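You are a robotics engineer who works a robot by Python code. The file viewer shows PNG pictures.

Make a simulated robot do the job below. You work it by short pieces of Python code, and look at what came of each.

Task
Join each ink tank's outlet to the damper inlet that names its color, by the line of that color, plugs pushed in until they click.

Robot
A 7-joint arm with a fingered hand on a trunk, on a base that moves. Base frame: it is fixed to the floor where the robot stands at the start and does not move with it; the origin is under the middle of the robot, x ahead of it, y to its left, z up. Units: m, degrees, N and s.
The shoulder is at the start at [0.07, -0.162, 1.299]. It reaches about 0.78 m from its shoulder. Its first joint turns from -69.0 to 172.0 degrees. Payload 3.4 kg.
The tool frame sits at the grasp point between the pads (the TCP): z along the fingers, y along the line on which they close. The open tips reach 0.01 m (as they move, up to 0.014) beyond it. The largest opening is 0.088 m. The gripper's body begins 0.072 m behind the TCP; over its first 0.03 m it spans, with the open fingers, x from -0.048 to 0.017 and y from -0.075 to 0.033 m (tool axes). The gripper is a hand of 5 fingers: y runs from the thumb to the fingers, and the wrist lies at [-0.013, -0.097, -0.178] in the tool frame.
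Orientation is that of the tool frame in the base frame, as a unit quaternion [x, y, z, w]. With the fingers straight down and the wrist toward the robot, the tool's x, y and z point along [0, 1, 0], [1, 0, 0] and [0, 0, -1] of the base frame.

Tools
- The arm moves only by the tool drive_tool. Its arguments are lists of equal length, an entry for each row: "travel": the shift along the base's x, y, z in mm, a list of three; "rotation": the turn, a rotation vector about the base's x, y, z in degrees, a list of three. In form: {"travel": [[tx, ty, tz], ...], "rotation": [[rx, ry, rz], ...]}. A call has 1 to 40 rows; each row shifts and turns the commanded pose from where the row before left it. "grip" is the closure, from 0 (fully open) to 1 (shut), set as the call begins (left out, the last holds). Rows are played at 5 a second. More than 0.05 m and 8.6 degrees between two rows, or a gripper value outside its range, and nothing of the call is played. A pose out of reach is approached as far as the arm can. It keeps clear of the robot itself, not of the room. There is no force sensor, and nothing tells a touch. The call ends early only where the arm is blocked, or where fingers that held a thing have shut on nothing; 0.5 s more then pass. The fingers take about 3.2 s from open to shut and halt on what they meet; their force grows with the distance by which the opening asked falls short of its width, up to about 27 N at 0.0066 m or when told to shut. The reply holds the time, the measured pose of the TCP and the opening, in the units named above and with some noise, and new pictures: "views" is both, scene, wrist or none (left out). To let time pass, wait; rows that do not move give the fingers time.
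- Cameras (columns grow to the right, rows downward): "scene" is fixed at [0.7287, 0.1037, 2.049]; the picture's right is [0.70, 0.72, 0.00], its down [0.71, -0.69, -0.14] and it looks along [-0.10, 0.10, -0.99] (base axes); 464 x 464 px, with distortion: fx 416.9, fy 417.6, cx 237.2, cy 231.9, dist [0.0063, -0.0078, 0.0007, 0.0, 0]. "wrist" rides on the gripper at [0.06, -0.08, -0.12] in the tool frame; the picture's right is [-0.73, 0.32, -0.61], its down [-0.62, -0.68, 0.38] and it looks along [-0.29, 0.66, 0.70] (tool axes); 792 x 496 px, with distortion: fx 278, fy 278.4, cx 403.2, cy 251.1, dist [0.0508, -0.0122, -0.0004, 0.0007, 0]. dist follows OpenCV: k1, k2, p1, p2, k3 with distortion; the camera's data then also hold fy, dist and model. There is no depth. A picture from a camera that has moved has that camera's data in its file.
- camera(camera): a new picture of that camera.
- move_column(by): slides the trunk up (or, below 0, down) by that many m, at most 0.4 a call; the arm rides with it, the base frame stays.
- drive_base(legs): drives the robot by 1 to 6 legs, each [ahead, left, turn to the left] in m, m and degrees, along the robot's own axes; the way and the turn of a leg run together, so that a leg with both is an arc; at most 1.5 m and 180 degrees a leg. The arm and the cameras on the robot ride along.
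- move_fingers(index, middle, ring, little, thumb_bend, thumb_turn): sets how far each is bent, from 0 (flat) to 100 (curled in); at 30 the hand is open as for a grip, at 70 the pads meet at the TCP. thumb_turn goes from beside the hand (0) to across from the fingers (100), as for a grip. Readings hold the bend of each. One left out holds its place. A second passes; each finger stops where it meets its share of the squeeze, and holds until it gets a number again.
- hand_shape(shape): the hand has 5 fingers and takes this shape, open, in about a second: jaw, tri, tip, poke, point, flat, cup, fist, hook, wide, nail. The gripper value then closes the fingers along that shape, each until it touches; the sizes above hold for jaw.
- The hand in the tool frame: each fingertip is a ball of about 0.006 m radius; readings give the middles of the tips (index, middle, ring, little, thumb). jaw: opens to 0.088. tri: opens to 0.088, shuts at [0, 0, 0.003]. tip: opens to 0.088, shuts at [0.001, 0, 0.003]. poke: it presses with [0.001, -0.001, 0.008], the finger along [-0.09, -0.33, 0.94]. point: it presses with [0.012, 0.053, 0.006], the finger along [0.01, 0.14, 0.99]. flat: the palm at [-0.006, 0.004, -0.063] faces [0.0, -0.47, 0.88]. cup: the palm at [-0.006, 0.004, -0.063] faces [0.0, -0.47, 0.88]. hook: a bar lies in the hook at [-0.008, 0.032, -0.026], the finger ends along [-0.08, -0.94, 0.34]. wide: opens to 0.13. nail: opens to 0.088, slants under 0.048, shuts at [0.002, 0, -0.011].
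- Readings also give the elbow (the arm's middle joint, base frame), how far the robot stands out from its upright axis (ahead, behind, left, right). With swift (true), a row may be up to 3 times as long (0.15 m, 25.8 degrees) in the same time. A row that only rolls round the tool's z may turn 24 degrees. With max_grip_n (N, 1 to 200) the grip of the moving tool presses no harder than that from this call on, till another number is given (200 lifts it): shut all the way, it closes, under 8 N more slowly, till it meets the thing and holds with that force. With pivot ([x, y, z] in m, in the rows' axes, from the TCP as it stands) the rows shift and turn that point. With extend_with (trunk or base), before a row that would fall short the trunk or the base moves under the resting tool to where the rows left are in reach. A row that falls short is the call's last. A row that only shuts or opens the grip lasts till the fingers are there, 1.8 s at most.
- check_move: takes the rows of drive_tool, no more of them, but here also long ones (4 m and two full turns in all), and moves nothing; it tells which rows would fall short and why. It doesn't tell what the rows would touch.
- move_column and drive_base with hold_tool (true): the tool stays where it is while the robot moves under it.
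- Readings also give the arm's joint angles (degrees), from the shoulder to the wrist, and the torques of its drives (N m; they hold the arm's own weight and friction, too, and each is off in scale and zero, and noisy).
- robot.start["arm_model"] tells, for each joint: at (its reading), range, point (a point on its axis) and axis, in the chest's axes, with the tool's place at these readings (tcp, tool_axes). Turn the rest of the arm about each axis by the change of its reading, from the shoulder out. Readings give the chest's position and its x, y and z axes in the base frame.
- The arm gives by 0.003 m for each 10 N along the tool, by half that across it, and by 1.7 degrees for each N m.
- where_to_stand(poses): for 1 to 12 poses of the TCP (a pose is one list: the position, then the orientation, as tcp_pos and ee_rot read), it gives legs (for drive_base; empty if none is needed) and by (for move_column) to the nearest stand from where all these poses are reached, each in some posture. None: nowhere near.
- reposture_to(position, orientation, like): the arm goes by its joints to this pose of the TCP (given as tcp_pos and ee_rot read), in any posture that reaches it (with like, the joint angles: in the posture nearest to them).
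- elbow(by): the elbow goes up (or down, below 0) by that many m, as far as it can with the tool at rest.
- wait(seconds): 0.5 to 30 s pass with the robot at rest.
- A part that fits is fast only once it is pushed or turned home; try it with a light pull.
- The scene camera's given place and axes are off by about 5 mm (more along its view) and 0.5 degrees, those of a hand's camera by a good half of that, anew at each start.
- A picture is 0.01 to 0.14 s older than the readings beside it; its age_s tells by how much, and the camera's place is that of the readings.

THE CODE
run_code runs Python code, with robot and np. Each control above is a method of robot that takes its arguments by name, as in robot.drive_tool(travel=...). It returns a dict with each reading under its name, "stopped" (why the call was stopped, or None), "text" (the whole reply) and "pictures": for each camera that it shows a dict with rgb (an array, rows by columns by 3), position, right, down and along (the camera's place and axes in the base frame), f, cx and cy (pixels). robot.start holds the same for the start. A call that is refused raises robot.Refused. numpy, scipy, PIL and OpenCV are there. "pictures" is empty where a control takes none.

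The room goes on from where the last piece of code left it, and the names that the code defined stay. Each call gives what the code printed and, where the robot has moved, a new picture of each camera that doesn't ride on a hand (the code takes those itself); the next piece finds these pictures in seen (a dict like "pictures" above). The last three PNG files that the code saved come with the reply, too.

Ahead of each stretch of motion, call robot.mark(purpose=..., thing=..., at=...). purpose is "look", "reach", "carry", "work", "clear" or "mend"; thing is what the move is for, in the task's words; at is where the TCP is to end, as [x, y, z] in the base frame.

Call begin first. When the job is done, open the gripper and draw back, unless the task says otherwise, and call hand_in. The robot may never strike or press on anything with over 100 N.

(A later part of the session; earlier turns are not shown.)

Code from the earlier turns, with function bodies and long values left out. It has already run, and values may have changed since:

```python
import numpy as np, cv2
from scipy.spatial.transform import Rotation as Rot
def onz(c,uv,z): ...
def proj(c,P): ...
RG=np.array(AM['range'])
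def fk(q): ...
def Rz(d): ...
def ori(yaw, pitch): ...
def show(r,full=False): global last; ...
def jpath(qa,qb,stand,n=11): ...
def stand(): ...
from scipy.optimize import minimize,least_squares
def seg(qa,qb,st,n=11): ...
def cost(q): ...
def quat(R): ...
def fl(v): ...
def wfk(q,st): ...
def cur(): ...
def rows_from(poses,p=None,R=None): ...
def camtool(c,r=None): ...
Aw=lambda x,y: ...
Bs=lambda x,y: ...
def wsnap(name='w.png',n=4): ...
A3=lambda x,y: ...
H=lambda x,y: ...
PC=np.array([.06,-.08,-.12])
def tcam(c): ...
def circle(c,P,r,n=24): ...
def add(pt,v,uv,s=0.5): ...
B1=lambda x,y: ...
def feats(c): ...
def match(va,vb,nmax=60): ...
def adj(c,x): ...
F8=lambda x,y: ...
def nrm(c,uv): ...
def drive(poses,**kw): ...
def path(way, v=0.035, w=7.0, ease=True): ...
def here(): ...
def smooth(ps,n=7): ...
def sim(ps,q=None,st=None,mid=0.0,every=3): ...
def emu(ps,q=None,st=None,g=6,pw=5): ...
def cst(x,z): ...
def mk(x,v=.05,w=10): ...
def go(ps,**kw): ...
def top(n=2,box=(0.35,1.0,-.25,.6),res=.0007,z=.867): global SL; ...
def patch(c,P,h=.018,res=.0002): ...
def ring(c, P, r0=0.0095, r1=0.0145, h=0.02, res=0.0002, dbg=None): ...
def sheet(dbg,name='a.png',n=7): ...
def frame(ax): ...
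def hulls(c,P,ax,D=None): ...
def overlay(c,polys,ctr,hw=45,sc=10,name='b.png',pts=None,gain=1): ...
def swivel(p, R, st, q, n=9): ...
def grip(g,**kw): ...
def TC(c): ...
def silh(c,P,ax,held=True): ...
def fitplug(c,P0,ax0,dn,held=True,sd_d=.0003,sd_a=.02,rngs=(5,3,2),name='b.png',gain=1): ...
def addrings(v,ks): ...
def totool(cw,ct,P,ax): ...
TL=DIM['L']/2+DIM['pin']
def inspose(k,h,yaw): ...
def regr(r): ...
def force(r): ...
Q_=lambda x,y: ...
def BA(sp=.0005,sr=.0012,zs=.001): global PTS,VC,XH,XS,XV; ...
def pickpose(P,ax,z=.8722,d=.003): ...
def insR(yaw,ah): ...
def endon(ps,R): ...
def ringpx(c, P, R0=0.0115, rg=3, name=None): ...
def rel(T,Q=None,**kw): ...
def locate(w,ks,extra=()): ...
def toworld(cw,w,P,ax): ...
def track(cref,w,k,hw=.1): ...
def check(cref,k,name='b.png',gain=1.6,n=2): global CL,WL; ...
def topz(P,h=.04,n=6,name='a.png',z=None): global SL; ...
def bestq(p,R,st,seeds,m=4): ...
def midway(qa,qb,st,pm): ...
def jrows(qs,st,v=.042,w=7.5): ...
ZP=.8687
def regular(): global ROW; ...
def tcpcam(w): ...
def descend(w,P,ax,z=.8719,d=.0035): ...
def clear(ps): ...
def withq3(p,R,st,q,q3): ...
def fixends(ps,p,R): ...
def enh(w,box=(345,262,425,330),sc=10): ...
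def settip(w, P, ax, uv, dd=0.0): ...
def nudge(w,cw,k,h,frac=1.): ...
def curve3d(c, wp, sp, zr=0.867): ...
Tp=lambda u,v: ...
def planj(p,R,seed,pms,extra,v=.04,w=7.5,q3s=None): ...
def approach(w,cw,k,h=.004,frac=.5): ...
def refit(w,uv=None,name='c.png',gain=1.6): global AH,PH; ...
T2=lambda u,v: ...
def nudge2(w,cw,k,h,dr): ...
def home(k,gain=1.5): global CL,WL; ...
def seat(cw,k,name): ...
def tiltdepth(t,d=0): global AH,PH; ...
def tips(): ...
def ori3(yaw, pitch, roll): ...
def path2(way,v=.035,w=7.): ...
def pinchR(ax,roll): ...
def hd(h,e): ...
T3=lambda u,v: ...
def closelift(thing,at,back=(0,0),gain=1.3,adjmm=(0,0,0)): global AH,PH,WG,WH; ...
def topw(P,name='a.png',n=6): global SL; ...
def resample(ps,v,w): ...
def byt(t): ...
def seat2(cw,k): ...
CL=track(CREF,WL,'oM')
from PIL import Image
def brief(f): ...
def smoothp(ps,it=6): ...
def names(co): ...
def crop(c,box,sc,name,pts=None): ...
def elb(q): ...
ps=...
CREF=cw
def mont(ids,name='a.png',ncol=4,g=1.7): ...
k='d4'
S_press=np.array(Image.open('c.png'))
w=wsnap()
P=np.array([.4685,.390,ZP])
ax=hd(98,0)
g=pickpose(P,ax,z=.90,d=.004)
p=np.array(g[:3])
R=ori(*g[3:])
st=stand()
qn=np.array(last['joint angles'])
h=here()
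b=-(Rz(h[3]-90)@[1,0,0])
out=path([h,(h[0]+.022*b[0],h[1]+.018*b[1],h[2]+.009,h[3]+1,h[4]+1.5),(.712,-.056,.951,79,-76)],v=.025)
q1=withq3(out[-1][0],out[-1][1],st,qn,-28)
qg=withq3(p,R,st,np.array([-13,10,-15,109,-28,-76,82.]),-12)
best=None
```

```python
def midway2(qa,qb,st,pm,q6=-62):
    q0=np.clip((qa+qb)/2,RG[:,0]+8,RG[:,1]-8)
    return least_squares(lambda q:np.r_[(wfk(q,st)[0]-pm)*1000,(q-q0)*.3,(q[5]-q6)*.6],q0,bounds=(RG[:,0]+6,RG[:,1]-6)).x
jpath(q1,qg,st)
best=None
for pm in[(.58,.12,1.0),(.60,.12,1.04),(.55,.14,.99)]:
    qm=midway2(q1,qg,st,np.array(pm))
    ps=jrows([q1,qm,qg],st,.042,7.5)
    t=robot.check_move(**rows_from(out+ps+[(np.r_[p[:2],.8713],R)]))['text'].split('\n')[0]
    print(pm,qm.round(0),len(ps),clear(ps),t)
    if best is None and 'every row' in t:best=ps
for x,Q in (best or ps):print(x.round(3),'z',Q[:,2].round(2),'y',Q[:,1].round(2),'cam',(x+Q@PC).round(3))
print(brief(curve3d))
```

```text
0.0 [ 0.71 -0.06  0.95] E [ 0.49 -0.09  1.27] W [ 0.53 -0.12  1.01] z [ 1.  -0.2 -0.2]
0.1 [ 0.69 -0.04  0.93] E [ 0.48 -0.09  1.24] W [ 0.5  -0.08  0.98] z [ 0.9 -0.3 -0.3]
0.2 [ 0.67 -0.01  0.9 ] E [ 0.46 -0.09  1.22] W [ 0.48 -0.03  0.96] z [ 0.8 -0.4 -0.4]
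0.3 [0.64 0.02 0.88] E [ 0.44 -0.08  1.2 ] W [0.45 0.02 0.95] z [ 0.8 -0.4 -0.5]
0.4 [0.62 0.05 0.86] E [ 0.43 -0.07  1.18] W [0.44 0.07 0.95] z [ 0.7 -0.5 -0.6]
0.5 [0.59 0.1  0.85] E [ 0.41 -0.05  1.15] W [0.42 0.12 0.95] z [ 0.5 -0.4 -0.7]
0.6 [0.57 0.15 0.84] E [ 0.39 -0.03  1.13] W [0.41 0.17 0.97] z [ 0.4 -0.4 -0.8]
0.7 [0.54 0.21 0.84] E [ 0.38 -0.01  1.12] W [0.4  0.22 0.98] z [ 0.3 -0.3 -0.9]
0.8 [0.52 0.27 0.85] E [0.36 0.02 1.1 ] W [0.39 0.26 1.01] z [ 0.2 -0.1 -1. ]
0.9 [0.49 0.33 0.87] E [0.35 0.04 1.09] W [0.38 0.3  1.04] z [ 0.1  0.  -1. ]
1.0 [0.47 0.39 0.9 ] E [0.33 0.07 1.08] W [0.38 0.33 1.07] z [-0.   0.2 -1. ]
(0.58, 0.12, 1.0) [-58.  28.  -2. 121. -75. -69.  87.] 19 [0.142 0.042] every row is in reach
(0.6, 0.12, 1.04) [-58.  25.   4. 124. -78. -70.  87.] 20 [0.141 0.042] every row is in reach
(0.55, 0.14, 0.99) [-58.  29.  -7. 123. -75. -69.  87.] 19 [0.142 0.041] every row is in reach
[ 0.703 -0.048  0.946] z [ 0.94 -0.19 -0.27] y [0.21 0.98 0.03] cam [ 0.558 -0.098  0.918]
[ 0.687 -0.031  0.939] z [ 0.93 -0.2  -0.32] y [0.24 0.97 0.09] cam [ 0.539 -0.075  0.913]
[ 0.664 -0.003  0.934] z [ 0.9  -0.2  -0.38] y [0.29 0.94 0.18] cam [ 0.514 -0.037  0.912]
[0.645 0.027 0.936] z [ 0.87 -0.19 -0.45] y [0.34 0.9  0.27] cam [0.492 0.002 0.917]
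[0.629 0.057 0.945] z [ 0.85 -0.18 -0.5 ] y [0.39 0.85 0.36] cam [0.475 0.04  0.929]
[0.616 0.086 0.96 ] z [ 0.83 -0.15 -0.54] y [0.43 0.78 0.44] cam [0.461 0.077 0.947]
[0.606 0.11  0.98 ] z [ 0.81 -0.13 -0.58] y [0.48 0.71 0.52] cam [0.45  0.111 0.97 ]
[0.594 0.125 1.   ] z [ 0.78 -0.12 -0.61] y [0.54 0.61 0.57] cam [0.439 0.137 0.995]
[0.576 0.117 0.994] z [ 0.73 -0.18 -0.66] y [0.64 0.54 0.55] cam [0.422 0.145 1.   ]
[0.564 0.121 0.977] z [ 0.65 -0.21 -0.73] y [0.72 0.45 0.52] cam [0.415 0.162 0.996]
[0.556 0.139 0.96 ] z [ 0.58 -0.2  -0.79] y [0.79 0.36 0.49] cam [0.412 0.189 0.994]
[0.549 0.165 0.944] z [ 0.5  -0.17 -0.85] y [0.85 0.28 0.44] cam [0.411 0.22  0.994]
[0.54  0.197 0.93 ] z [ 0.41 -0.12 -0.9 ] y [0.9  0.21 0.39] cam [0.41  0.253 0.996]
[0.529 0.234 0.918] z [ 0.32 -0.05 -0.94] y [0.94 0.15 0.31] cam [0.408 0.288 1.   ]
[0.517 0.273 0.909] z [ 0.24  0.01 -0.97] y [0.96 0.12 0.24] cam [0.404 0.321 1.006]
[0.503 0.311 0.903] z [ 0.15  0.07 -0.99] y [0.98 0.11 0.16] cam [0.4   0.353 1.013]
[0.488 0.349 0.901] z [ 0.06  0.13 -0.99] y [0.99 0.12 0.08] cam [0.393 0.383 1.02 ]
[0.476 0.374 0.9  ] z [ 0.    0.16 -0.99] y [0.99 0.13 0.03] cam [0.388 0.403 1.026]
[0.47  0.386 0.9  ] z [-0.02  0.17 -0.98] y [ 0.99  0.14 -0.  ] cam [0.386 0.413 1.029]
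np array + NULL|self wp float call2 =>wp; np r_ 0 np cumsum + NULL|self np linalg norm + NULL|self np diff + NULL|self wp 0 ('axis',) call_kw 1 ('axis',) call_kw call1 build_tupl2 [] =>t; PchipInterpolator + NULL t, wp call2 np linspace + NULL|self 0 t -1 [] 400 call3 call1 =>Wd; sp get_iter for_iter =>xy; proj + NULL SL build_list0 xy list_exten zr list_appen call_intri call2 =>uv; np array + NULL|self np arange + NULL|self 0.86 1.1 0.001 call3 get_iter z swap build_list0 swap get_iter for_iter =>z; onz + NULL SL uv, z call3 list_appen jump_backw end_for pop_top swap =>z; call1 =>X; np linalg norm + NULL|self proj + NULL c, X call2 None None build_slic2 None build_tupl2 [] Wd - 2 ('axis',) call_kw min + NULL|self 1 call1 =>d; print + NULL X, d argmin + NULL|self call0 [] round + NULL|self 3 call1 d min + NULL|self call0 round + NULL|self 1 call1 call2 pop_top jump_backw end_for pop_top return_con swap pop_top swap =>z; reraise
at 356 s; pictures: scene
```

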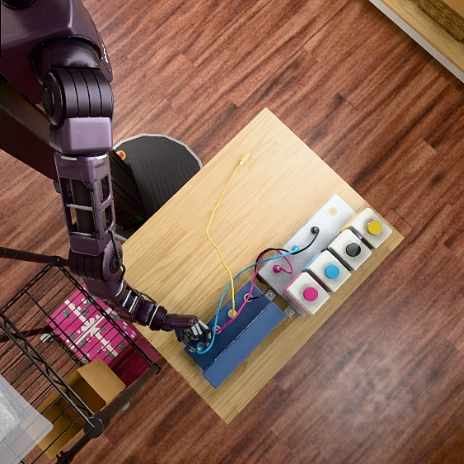

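```python
try: curve3d(adj(w,XH),np.array([(955,337),(1020,357),(1140,297),(1200,220),(1250,110),(1325,0)])/2,[(.75,.07),(.72,.097),(.69,.119),(.67,.127),(.65,.131),(.62,.14)])
except Exception as e:print(e)
from scipy.interpolate import CubicSpline
from scipy.spatial.transform import Slerp
def through(pts,Rs,v=.04,w=7.):
    pts=np.array(pts);S=np.r_[0,np.cumsum(np.linalg.norm(np.diff(pts,axis=0),axis=1))]
    cs=CubicSpline(S,pts,bc_type='natural')
    R0_=Rs[0];rv=CubicSpline(S,[Rot.from_matrix(Q@R0_.T).as_rotvec() for Q in Rs],bc_type='natural')
    return resample([(cs(s),Rot.from_rotvec(rv(s)).as_matrix()@R0_) for s in np.linspace(0,S[-1],120)[1:]],v,w)
Rs=[cur()[1],out[1][1],out[-1][1],best[3][1],best[8][1],best[13][1],R]
pts=[cur()[0],out[1][0],out[-1][0],(.63,.005,.975),(.555,.12,.995),(.495,.26,.97),p]
ps=through(pts,Rs,.038,7)
print(len(ps),clear(ps),robot.check_move(**rows_from(ps+[(np.r_[p[:2],.8713],R)]))['text'].split('\n')[0])
for x,Q in ps:print(x.round(3),'z',Q[:,2].round(2),'y',Q[:,1].round(2),'cam',(x+Q@PC).round(3),'pip',(x+Q@[0,.05,-.02]).round(3))
```

```text
[0.748 0.074 0.988] 0.6
[0.721 0.098 0.995] 0.5
[0.694 0.118 0.982] 0.4
[0.675 0.125 0.974] 0.7
[0.657 0.129 0.975] 30.5
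[0.631 0.136 0.989] 127.3
22 [0.108 0.034] every row is in reach
[ 0.759 -0.064  0.931] z [ 0.95 -0.23 -0.19] y [0.24 0.97 0.03] cam [ 0.614 -0.109  0.893] pip [ 0.752 -0.011  0.937]
[ 0.738 -0.06   0.94 ] z [ 0.95 -0.22 -0.22] y [ 0.22  0.98 -0.02] cam [ 0.593 -0.111  0.909] pip [ 0.729 -0.007  0.944]
[ 0.705 -0.054  0.954] z [ 0.95 -0.18 -0.25] y [0.19 0.98 0.01] cam [ 0.561 -0.107  0.925] pip [ 0.695 -0.001  0.959]
[ 0.675 -0.038  0.963] z [ 0.93 -0.18 -0.31] y [0.21 0.97 0.09] cam [ 0.529 -0.085  0.937] pip [0.667 0.014 0.974]
[ 0.653 -0.02   0.969] z [ 0.91 -0.18 -0.38] y [0.26 0.95 0.17] cam [ 0.503 -0.058  0.946] pip [0.648 0.032 0.985]
[ 0.635 -0.001  0.974] z [ 0.88 -0.19 -0.43] y [0.32 0.91 0.25] cam [ 0.483 -0.029  0.954] pip [0.633 0.049 0.995]
[0.618 0.019 0.978] z [ 0.86 -0.2  -0.48] y [0.38 0.87 0.32] cam [0.464 0.001 0.961] pip [0.62  0.067 1.004]
[0.603 0.04  0.983] z [ 0.83 -0.19 -0.52] y [0.44 0.81 0.4 ] cam [0.447 0.032 0.969] pip [0.608 0.084 1.013]
[0.588 0.062 0.988] z [ 0.81 -0.19 -0.56] y [0.49 0.74 0.46] cam [0.432 0.064 0.977] pip [0.597 0.103 1.022]
[0.574 0.085 0.992] z [ 0.78 -0.18 -0.6 ] y [0.55 0.66 0.51] cam [0.419 0.098 0.985] pip [0.586 0.122 1.029]
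[0.561 0.109 0.994] z [ 0.75 -0.18 -0.64] y [0.61 0.58 0.55] cam [0.407 0.132 0.995] pip [0.577 0.141 1.034]
[0.548 0.133 0.995] z [ 0.7  -0.17 -0.69] y [0.67 0.49 0.56] cam [0.396 0.166 1.007] pip [0.568 0.161 1.037]
[0.536 0.158 0.994] z [ 0.64 -0.16 -0.75] y [0.74 0.41 0.54] cam [0.387 0.199 1.018] pip [0.56  0.181 1.036]
[0.524 0.183 0.991] z [ 0.57 -0.15 -0.81] y [0.8  0.33 0.5 ] cam [0.381 0.23  1.03 ] pip [0.553 0.202 1.033]
[0.514 0.208 0.986] z [ 0.49 -0.12 -0.86] y [0.85 0.26 0.45] cam [0.376 0.26  1.04 ] pip [0.547 0.223 1.026]
[0.504 0.234 0.979] z [ 0.41 -0.09 -0.91] y [0.9  0.2  0.38] cam [0.374 0.288 1.048] pip [0.541 0.246 1.017]
[0.494 0.263 0.969] z [ 0.32 -0.05 -0.95] y [0.94 0.15 0.31] cam [0.374 0.316 1.053] pip [0.535 0.271 1.003]
[0.486 0.294 0.955] z [ 0.22  0.   -0.98] y [0.97 0.12 0.22] cam [0.375 0.343 1.053] pip [0.53  0.3   0.985]
[0.48  0.325 0.938] z [ 0.14  0.06 -0.99] y [0.98 0.11 0.14] cam [0.377 0.368 1.048] pip [0.526 0.33  0.964]
[0.474 0.356 0.919] z [ 0.05  0.12 -0.99] y [0.99 0.12 0.07] cam [0.381 0.391 1.039] pip [0.523 0.36  0.942]
[0.471 0.376 0.906] z [ 0.    0.15 -0.99] y [0.99 0.13 0.02] cam [0.384 0.406 1.032] pip [0.521 0.38  0.927]
[0.47  0.386 0.9  ] z [-0.02  0.17 -0.98] y [0.99 0.14 0.  ] cam [0.386 0.413 1.029] pip [0.52 0.39 0.92]
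at 356 s; pictures: scene
```

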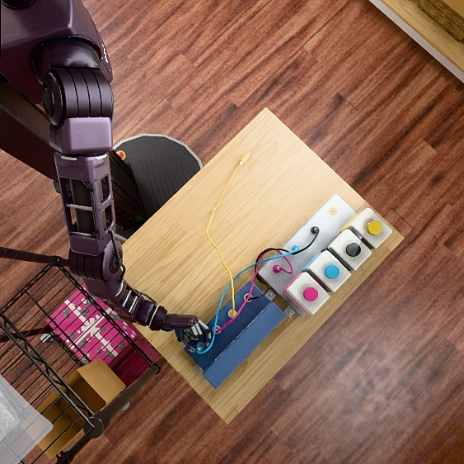

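```python
r=go(ps[:3])
w=wsnap(n=6)
cw=track(CREF,w,'d4');ims=[]
for k_ in['d1','d2','d3','d4']:
    seat(cw,k_,'c.png');ims.append(np.array(Image.open('c.png')))
Image.fromarray(np.hstack(ims)).save('c.png');print(cw['position'])
top()
```

```text
{'stopped': None, 'time_s': 356.8, 'tcp_pos': [0.7034, -0.0523, 0.9549], 'finger_gap': 0.0257, 'joint angles': [-59.4, 56.9, -23.1, 73.4, -81.4, -75.5, 99.0], 'elbow': [0.4894, -0.0998, 1.2709], 'chest position': [0.1424, 0.1329, 1.3873]}
track n 65 corr [ 0.67  0.24 -0.95 -0.48 -0.34  0.32] med res 0.07
[ 0.5569 -0.1088  0.9294]
at 357 s; pictures: scene, w.png, c.png, a.png
```

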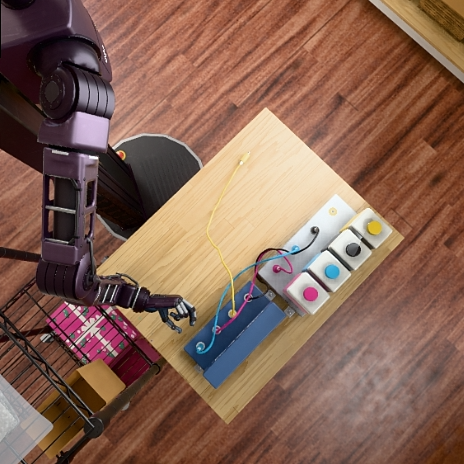

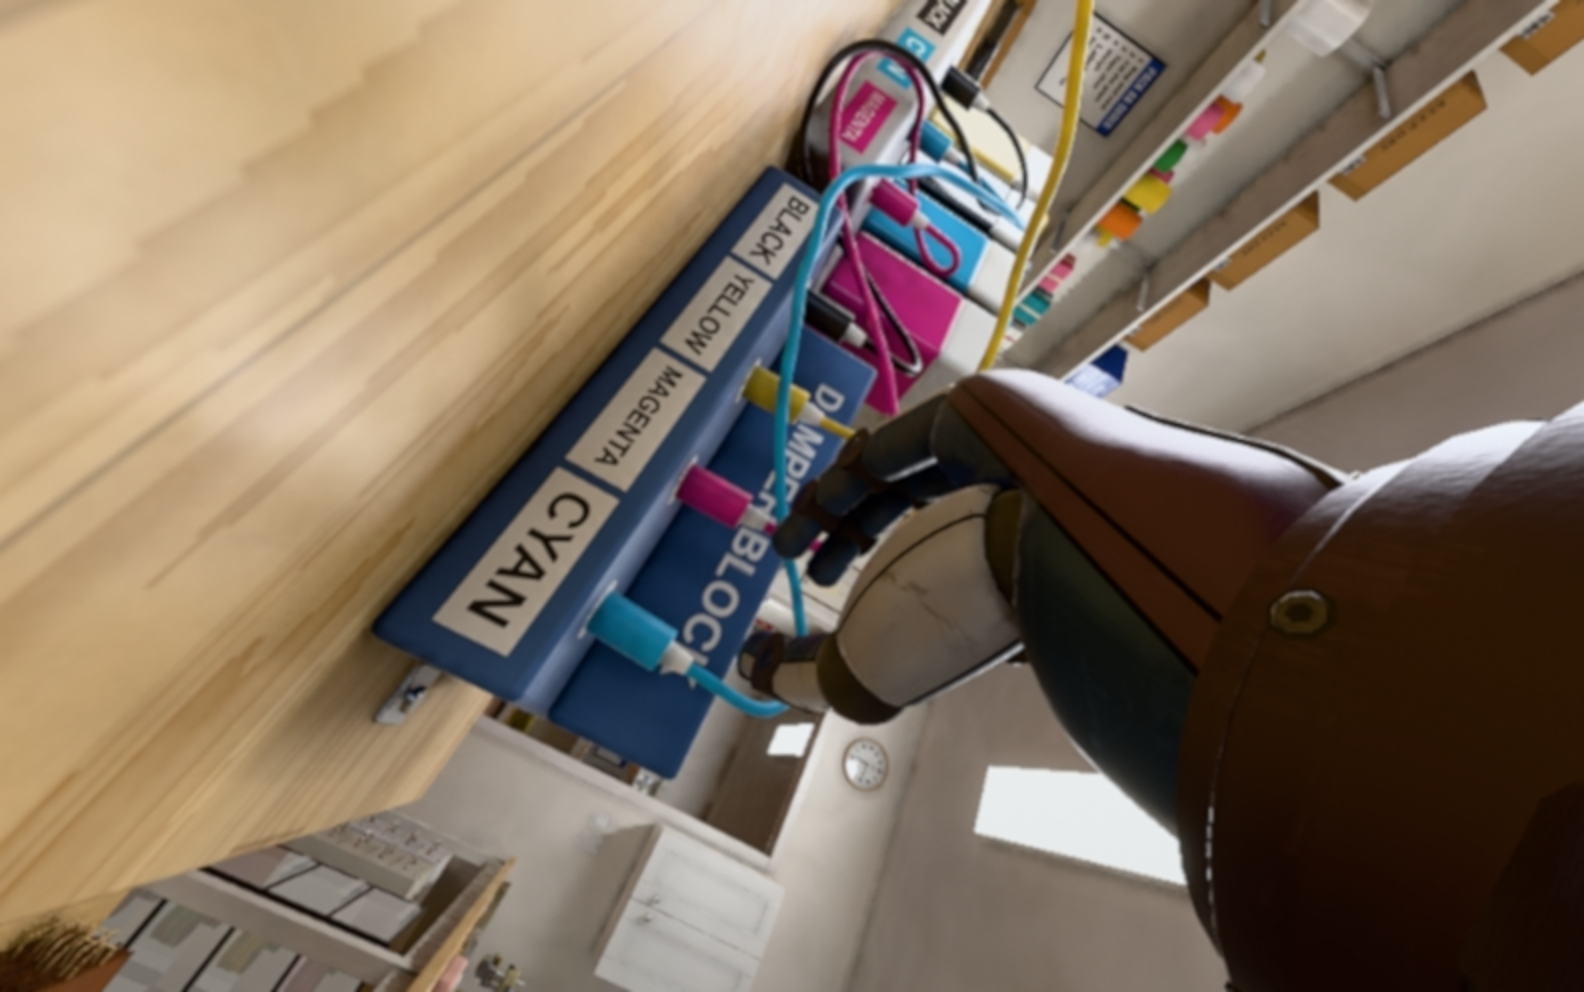

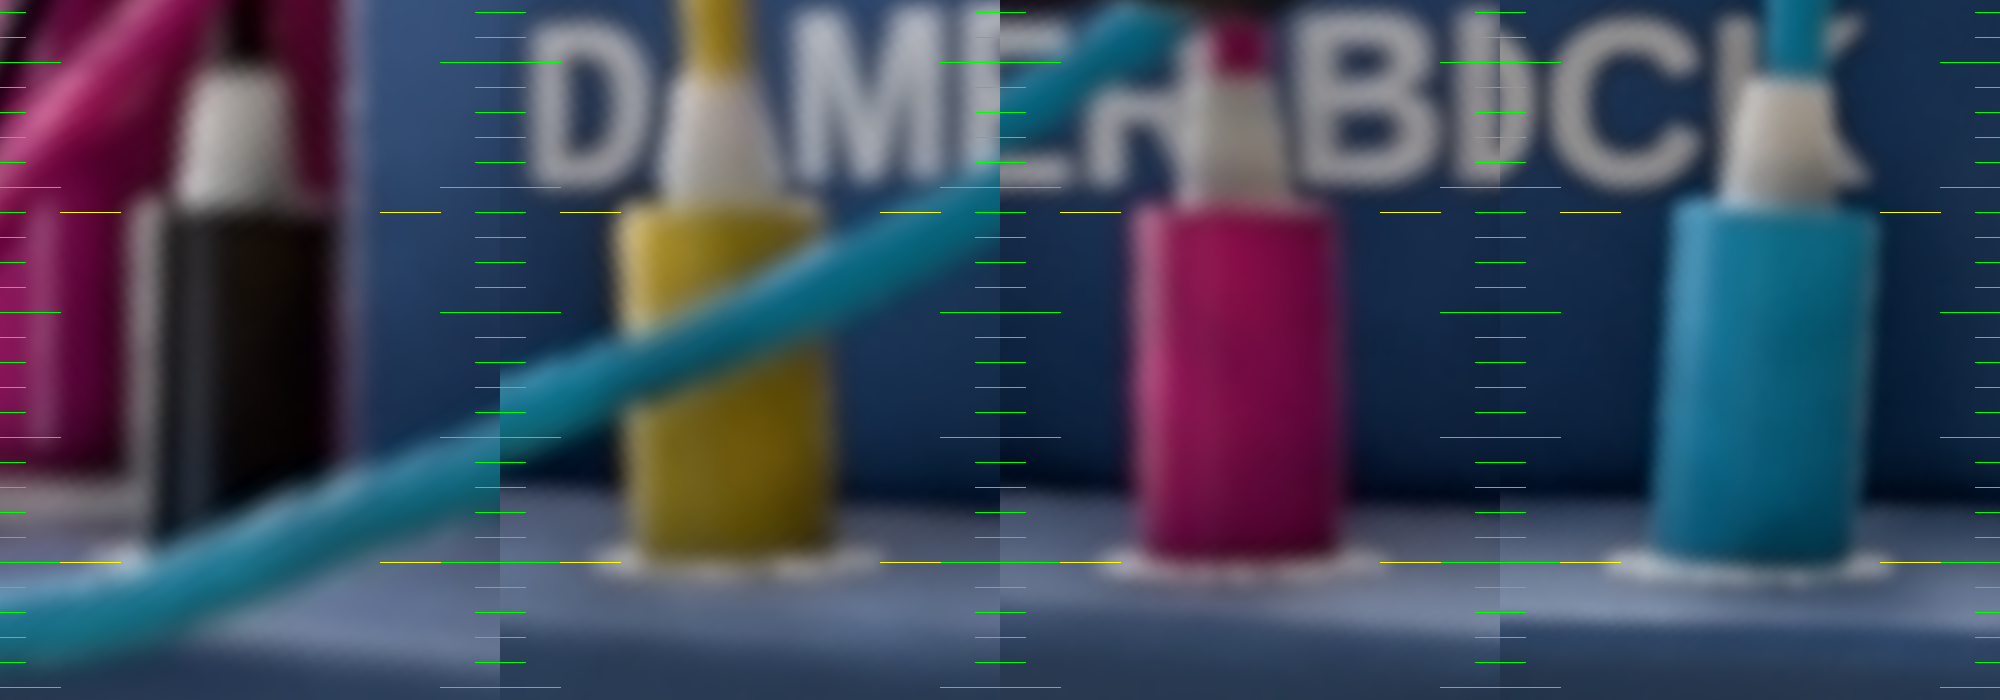

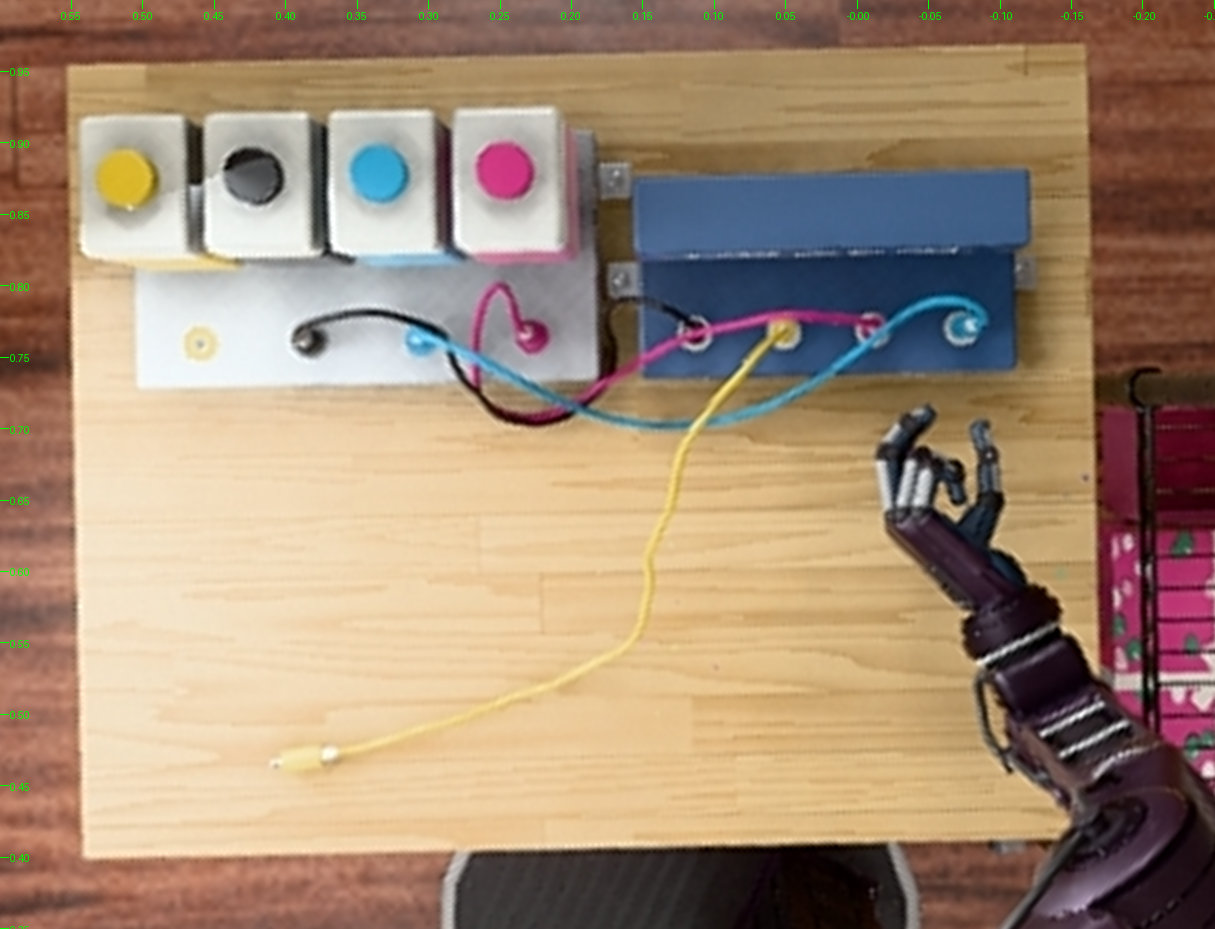

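```python
robot.mark(purpose='reach',thing='yellow line, tank-end plug',at=fl([p[0],p[1],.8713]))
r=go(ps[3:],grip=.62,max_grip_n=15)
w=wsnap()
P2,a2=fitplug(adj(w,XH),P,ax,(0,0,-1))
print(np.degrees(np.arctan2(a2[1],a2[0])),here(),tcpcam(w))
top()
```

```text
{'stopped': None, 'time_s': 362.4, 'tcp_pos': [0.471, 0.3841, 0.8986], 'finger_gap': 0.0351, 'joint angles': [-15.9, 0.3, -5.0, 109.5, -31.6, -69.3, 70.6], 'elbow': [0.292, 0.0825, 1.0847], 'chest position': [0.141, 0.1354, 1.3871]}
plug [0.467  0.3902 0.8686] axis [-0.0554  0.9985 -0.005 ] tip [0.4657 0.4131 0.8685] bias [-1.75 -1.45] cost 35.6
93.17381306599954 (np.float64(0.471), np.float64(0.3841), np.float64(0.8986), np.float64(7.872812150141374), np.float64(10.148090157727653)) [0.4708 0.386  0.8979]
at 362 s; pictures: scene, w.png, b.png, a.png
```

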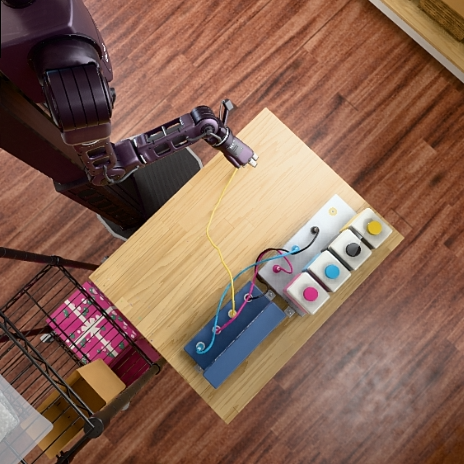

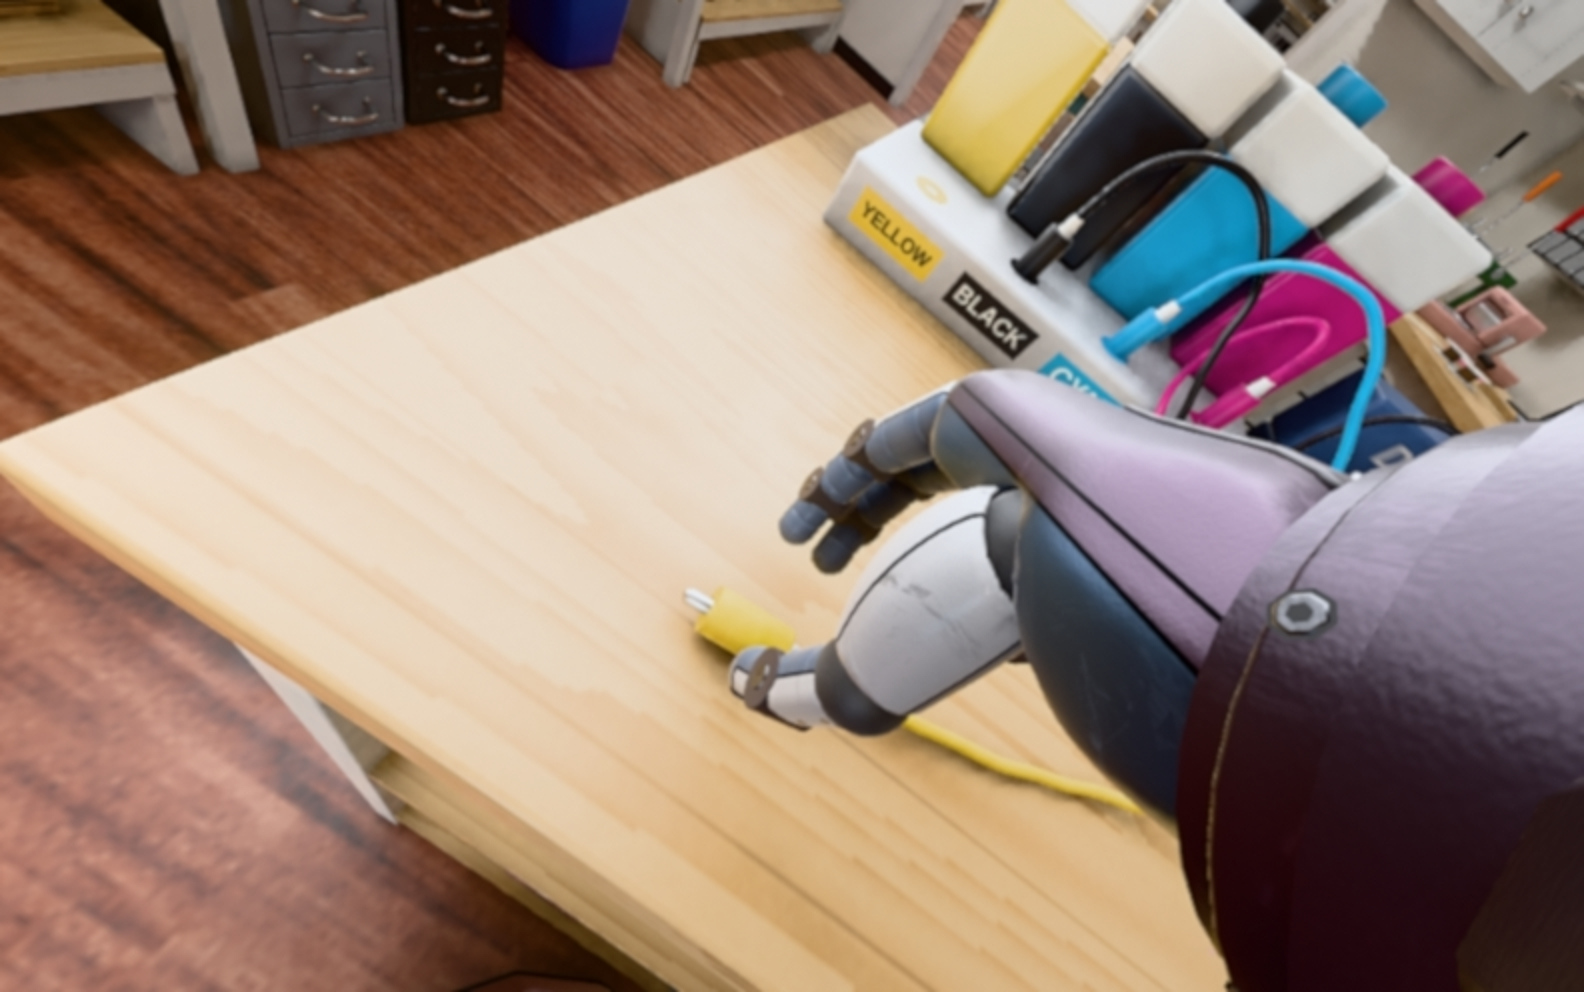

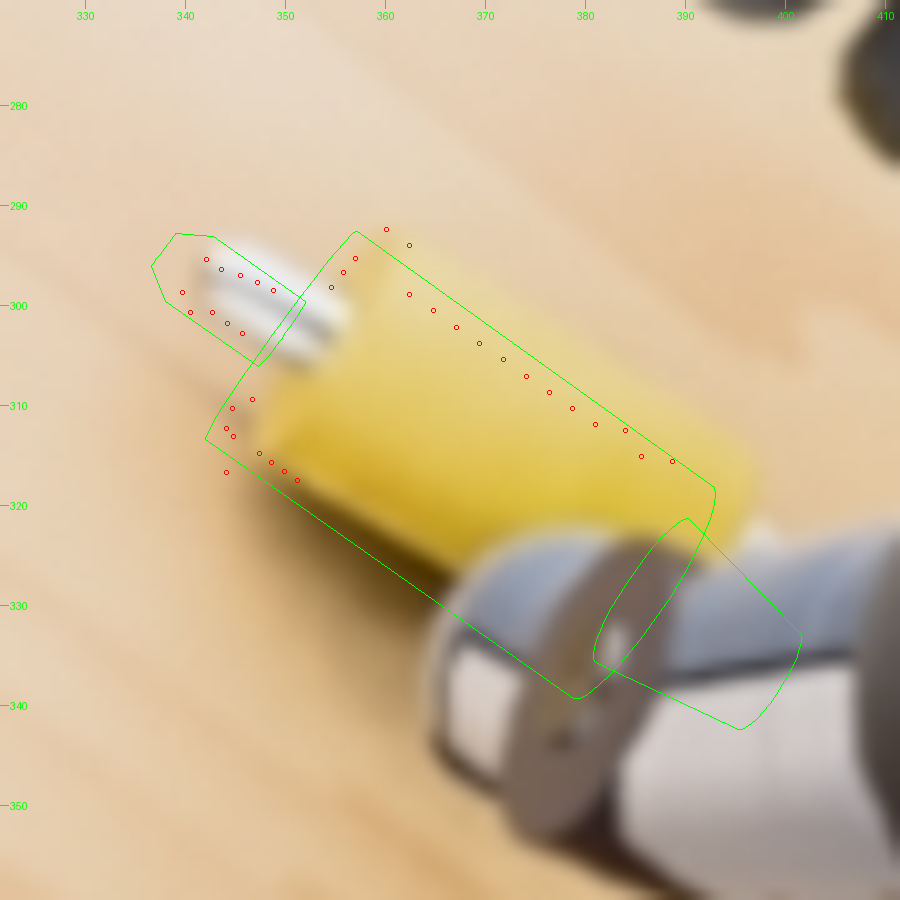

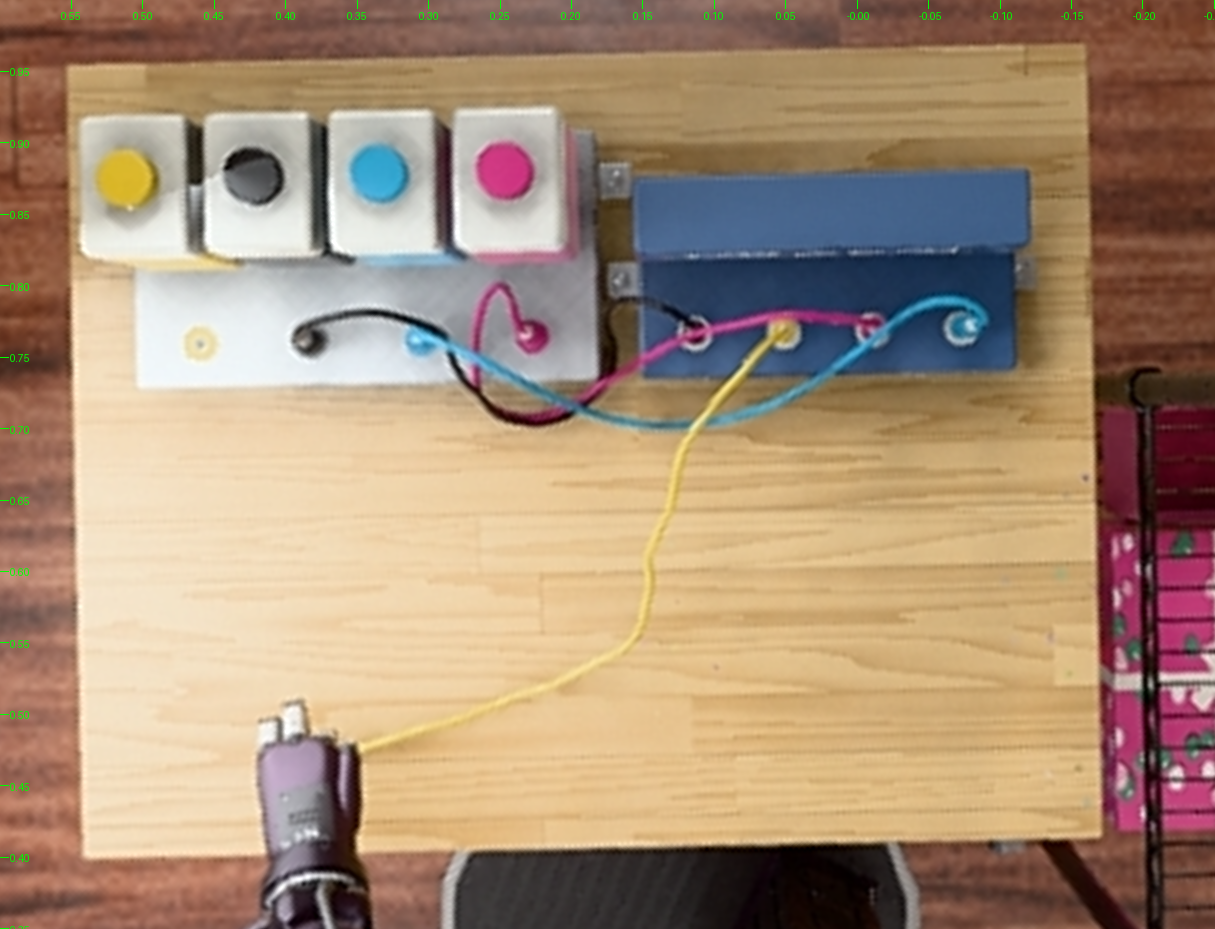

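```python
def yel(c):
    a=np.asarray(c['rgb']).astype(float);y=(a[...,1]-a[...,2])-1.2*(a[...,0]-a[...,1])
    y=np.clip(y+15,0,65)*3.5
    d=dict(c);d['rgb']=np.dstack([y,y,y*.5+np.clip(a[...,2]-170,0,60)*2]).astype(np.uint8);return d
ca=adj(w,XH)
tip=onz(ca,np.array([341.3,296.0]),ZP);ax=hd(99,0);P2=tip-TL*ax
print(P2)
overlay(ca,hulls(ca,P2,ax),proj(ca,P2),45,10,'c.png')
P3,a3=fitplug(yel(ca),P2,ax,(0,0,-1),rngs=(2,1.5,1.5));print(np.degrees(np.arctan2(a3[1],a3[0])))
```

```text
[0.4699 0.3882 0.8687]
plug [0.4695 0.3878 0.8687] axis [-0.1154  0.9933  0.0003] tip [0.4669 0.4107 0.8687] bias [ 0.9  -0.31] cost 5.8
96.62622739694821
at 362 s; pictures: c.png, b.png
```

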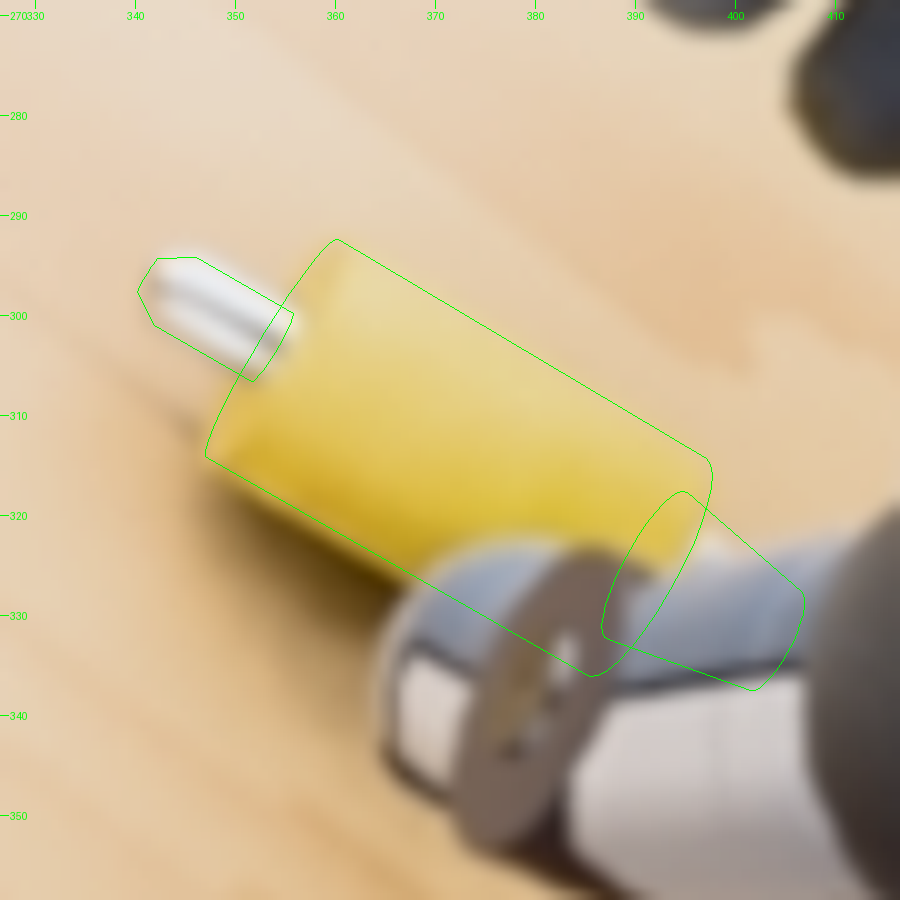

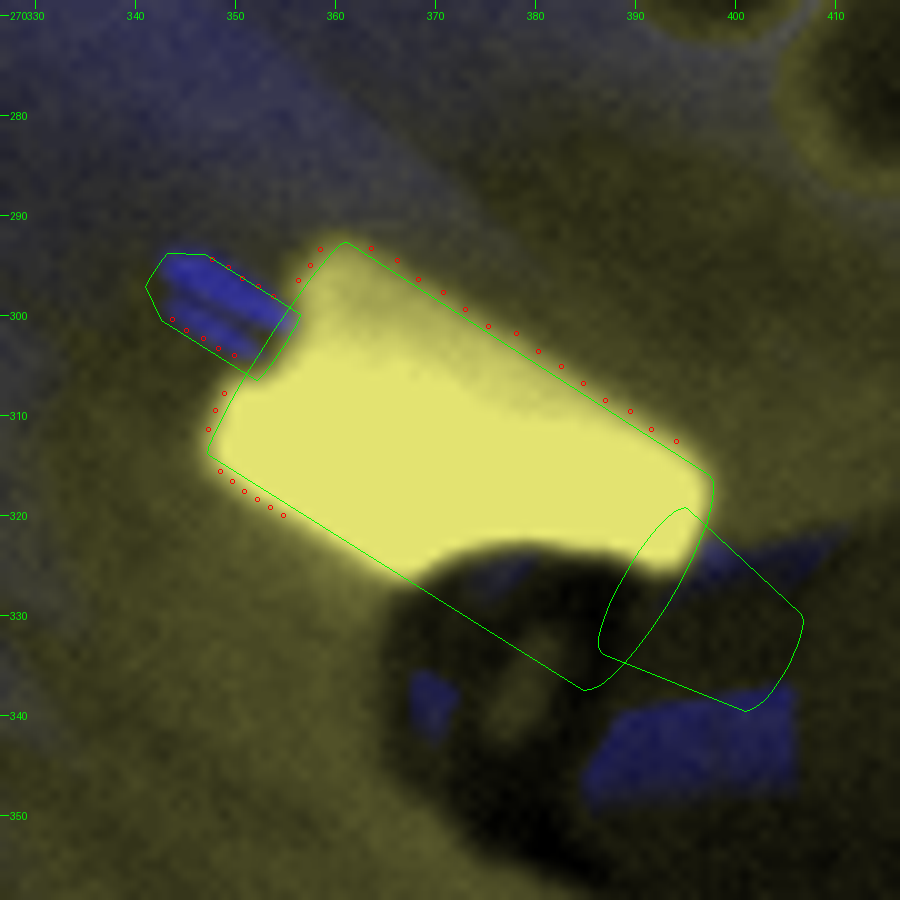

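```python
W_pre=w
P2=P3;a2=hd(97.3,0)
r=descend(w,P2,a2,z=.8713,d=.004)
w=wsnap()
P3,a3=fitplug(yel(adj(w,XH)),P2,a2,(0,0,-1),name='c.png',rngs=(3,2,1.5))
ca=adj(w,XH);overlay(ca,hulls(ca,P3,a3),proj(ca,P3),45,10,'b.png')
print(tcpcam(w),pickpose(P3,a3,z=.8713,d=.004),here(),r['fingertips'])
```

```text
[  0.2872  -2.0098 -26.9551] [-0.1145  0.2457 -0.6535]
{'stopped': None, 'time_s': 363.5, 'tcp_pos': [0.4713, 0.3815, 0.8724], 'finger_gap': 0.0351, 'joint angles': [-15.4, 3.5, -7.9, 103.8, -31.9, -66.8, 77.6], 'elbow': [0.3081, 0.076, 1.0824], 'chest position': [0.1412, 0.1355, 1.3866]}
F [-0.5 -0.2  0.6]
plug [0.4709 0.3875 0.8688] axis [-0.142   0.9899 -0.0009] tip [0.4676 0.4103 0.8687] bias [ 0.84 -0.44] cost 9.5
[0.4723 0.3828 0.8711] (np.float64(0.47241640585015926), np.float64(0.3836859633352616), 0.8713, np.float64(8.165303636348838), 10) (np.float64(0.4713), np.float64(0.3815), np.float64(0.8724), np.float64(7.452017766580511), np.float64(9.972788037472675)) [[0.007, 0.0227, 0.0032], [-0.0073, 0.0223, 0.0036], [-0.0216, -0.0055, -0.0463], [-0.0297, -0.0066, -0.0517], [0.0005, -0.0232, 0.0022]]
at 363 s; pictures: scene, w.png, c.png, b.png
```

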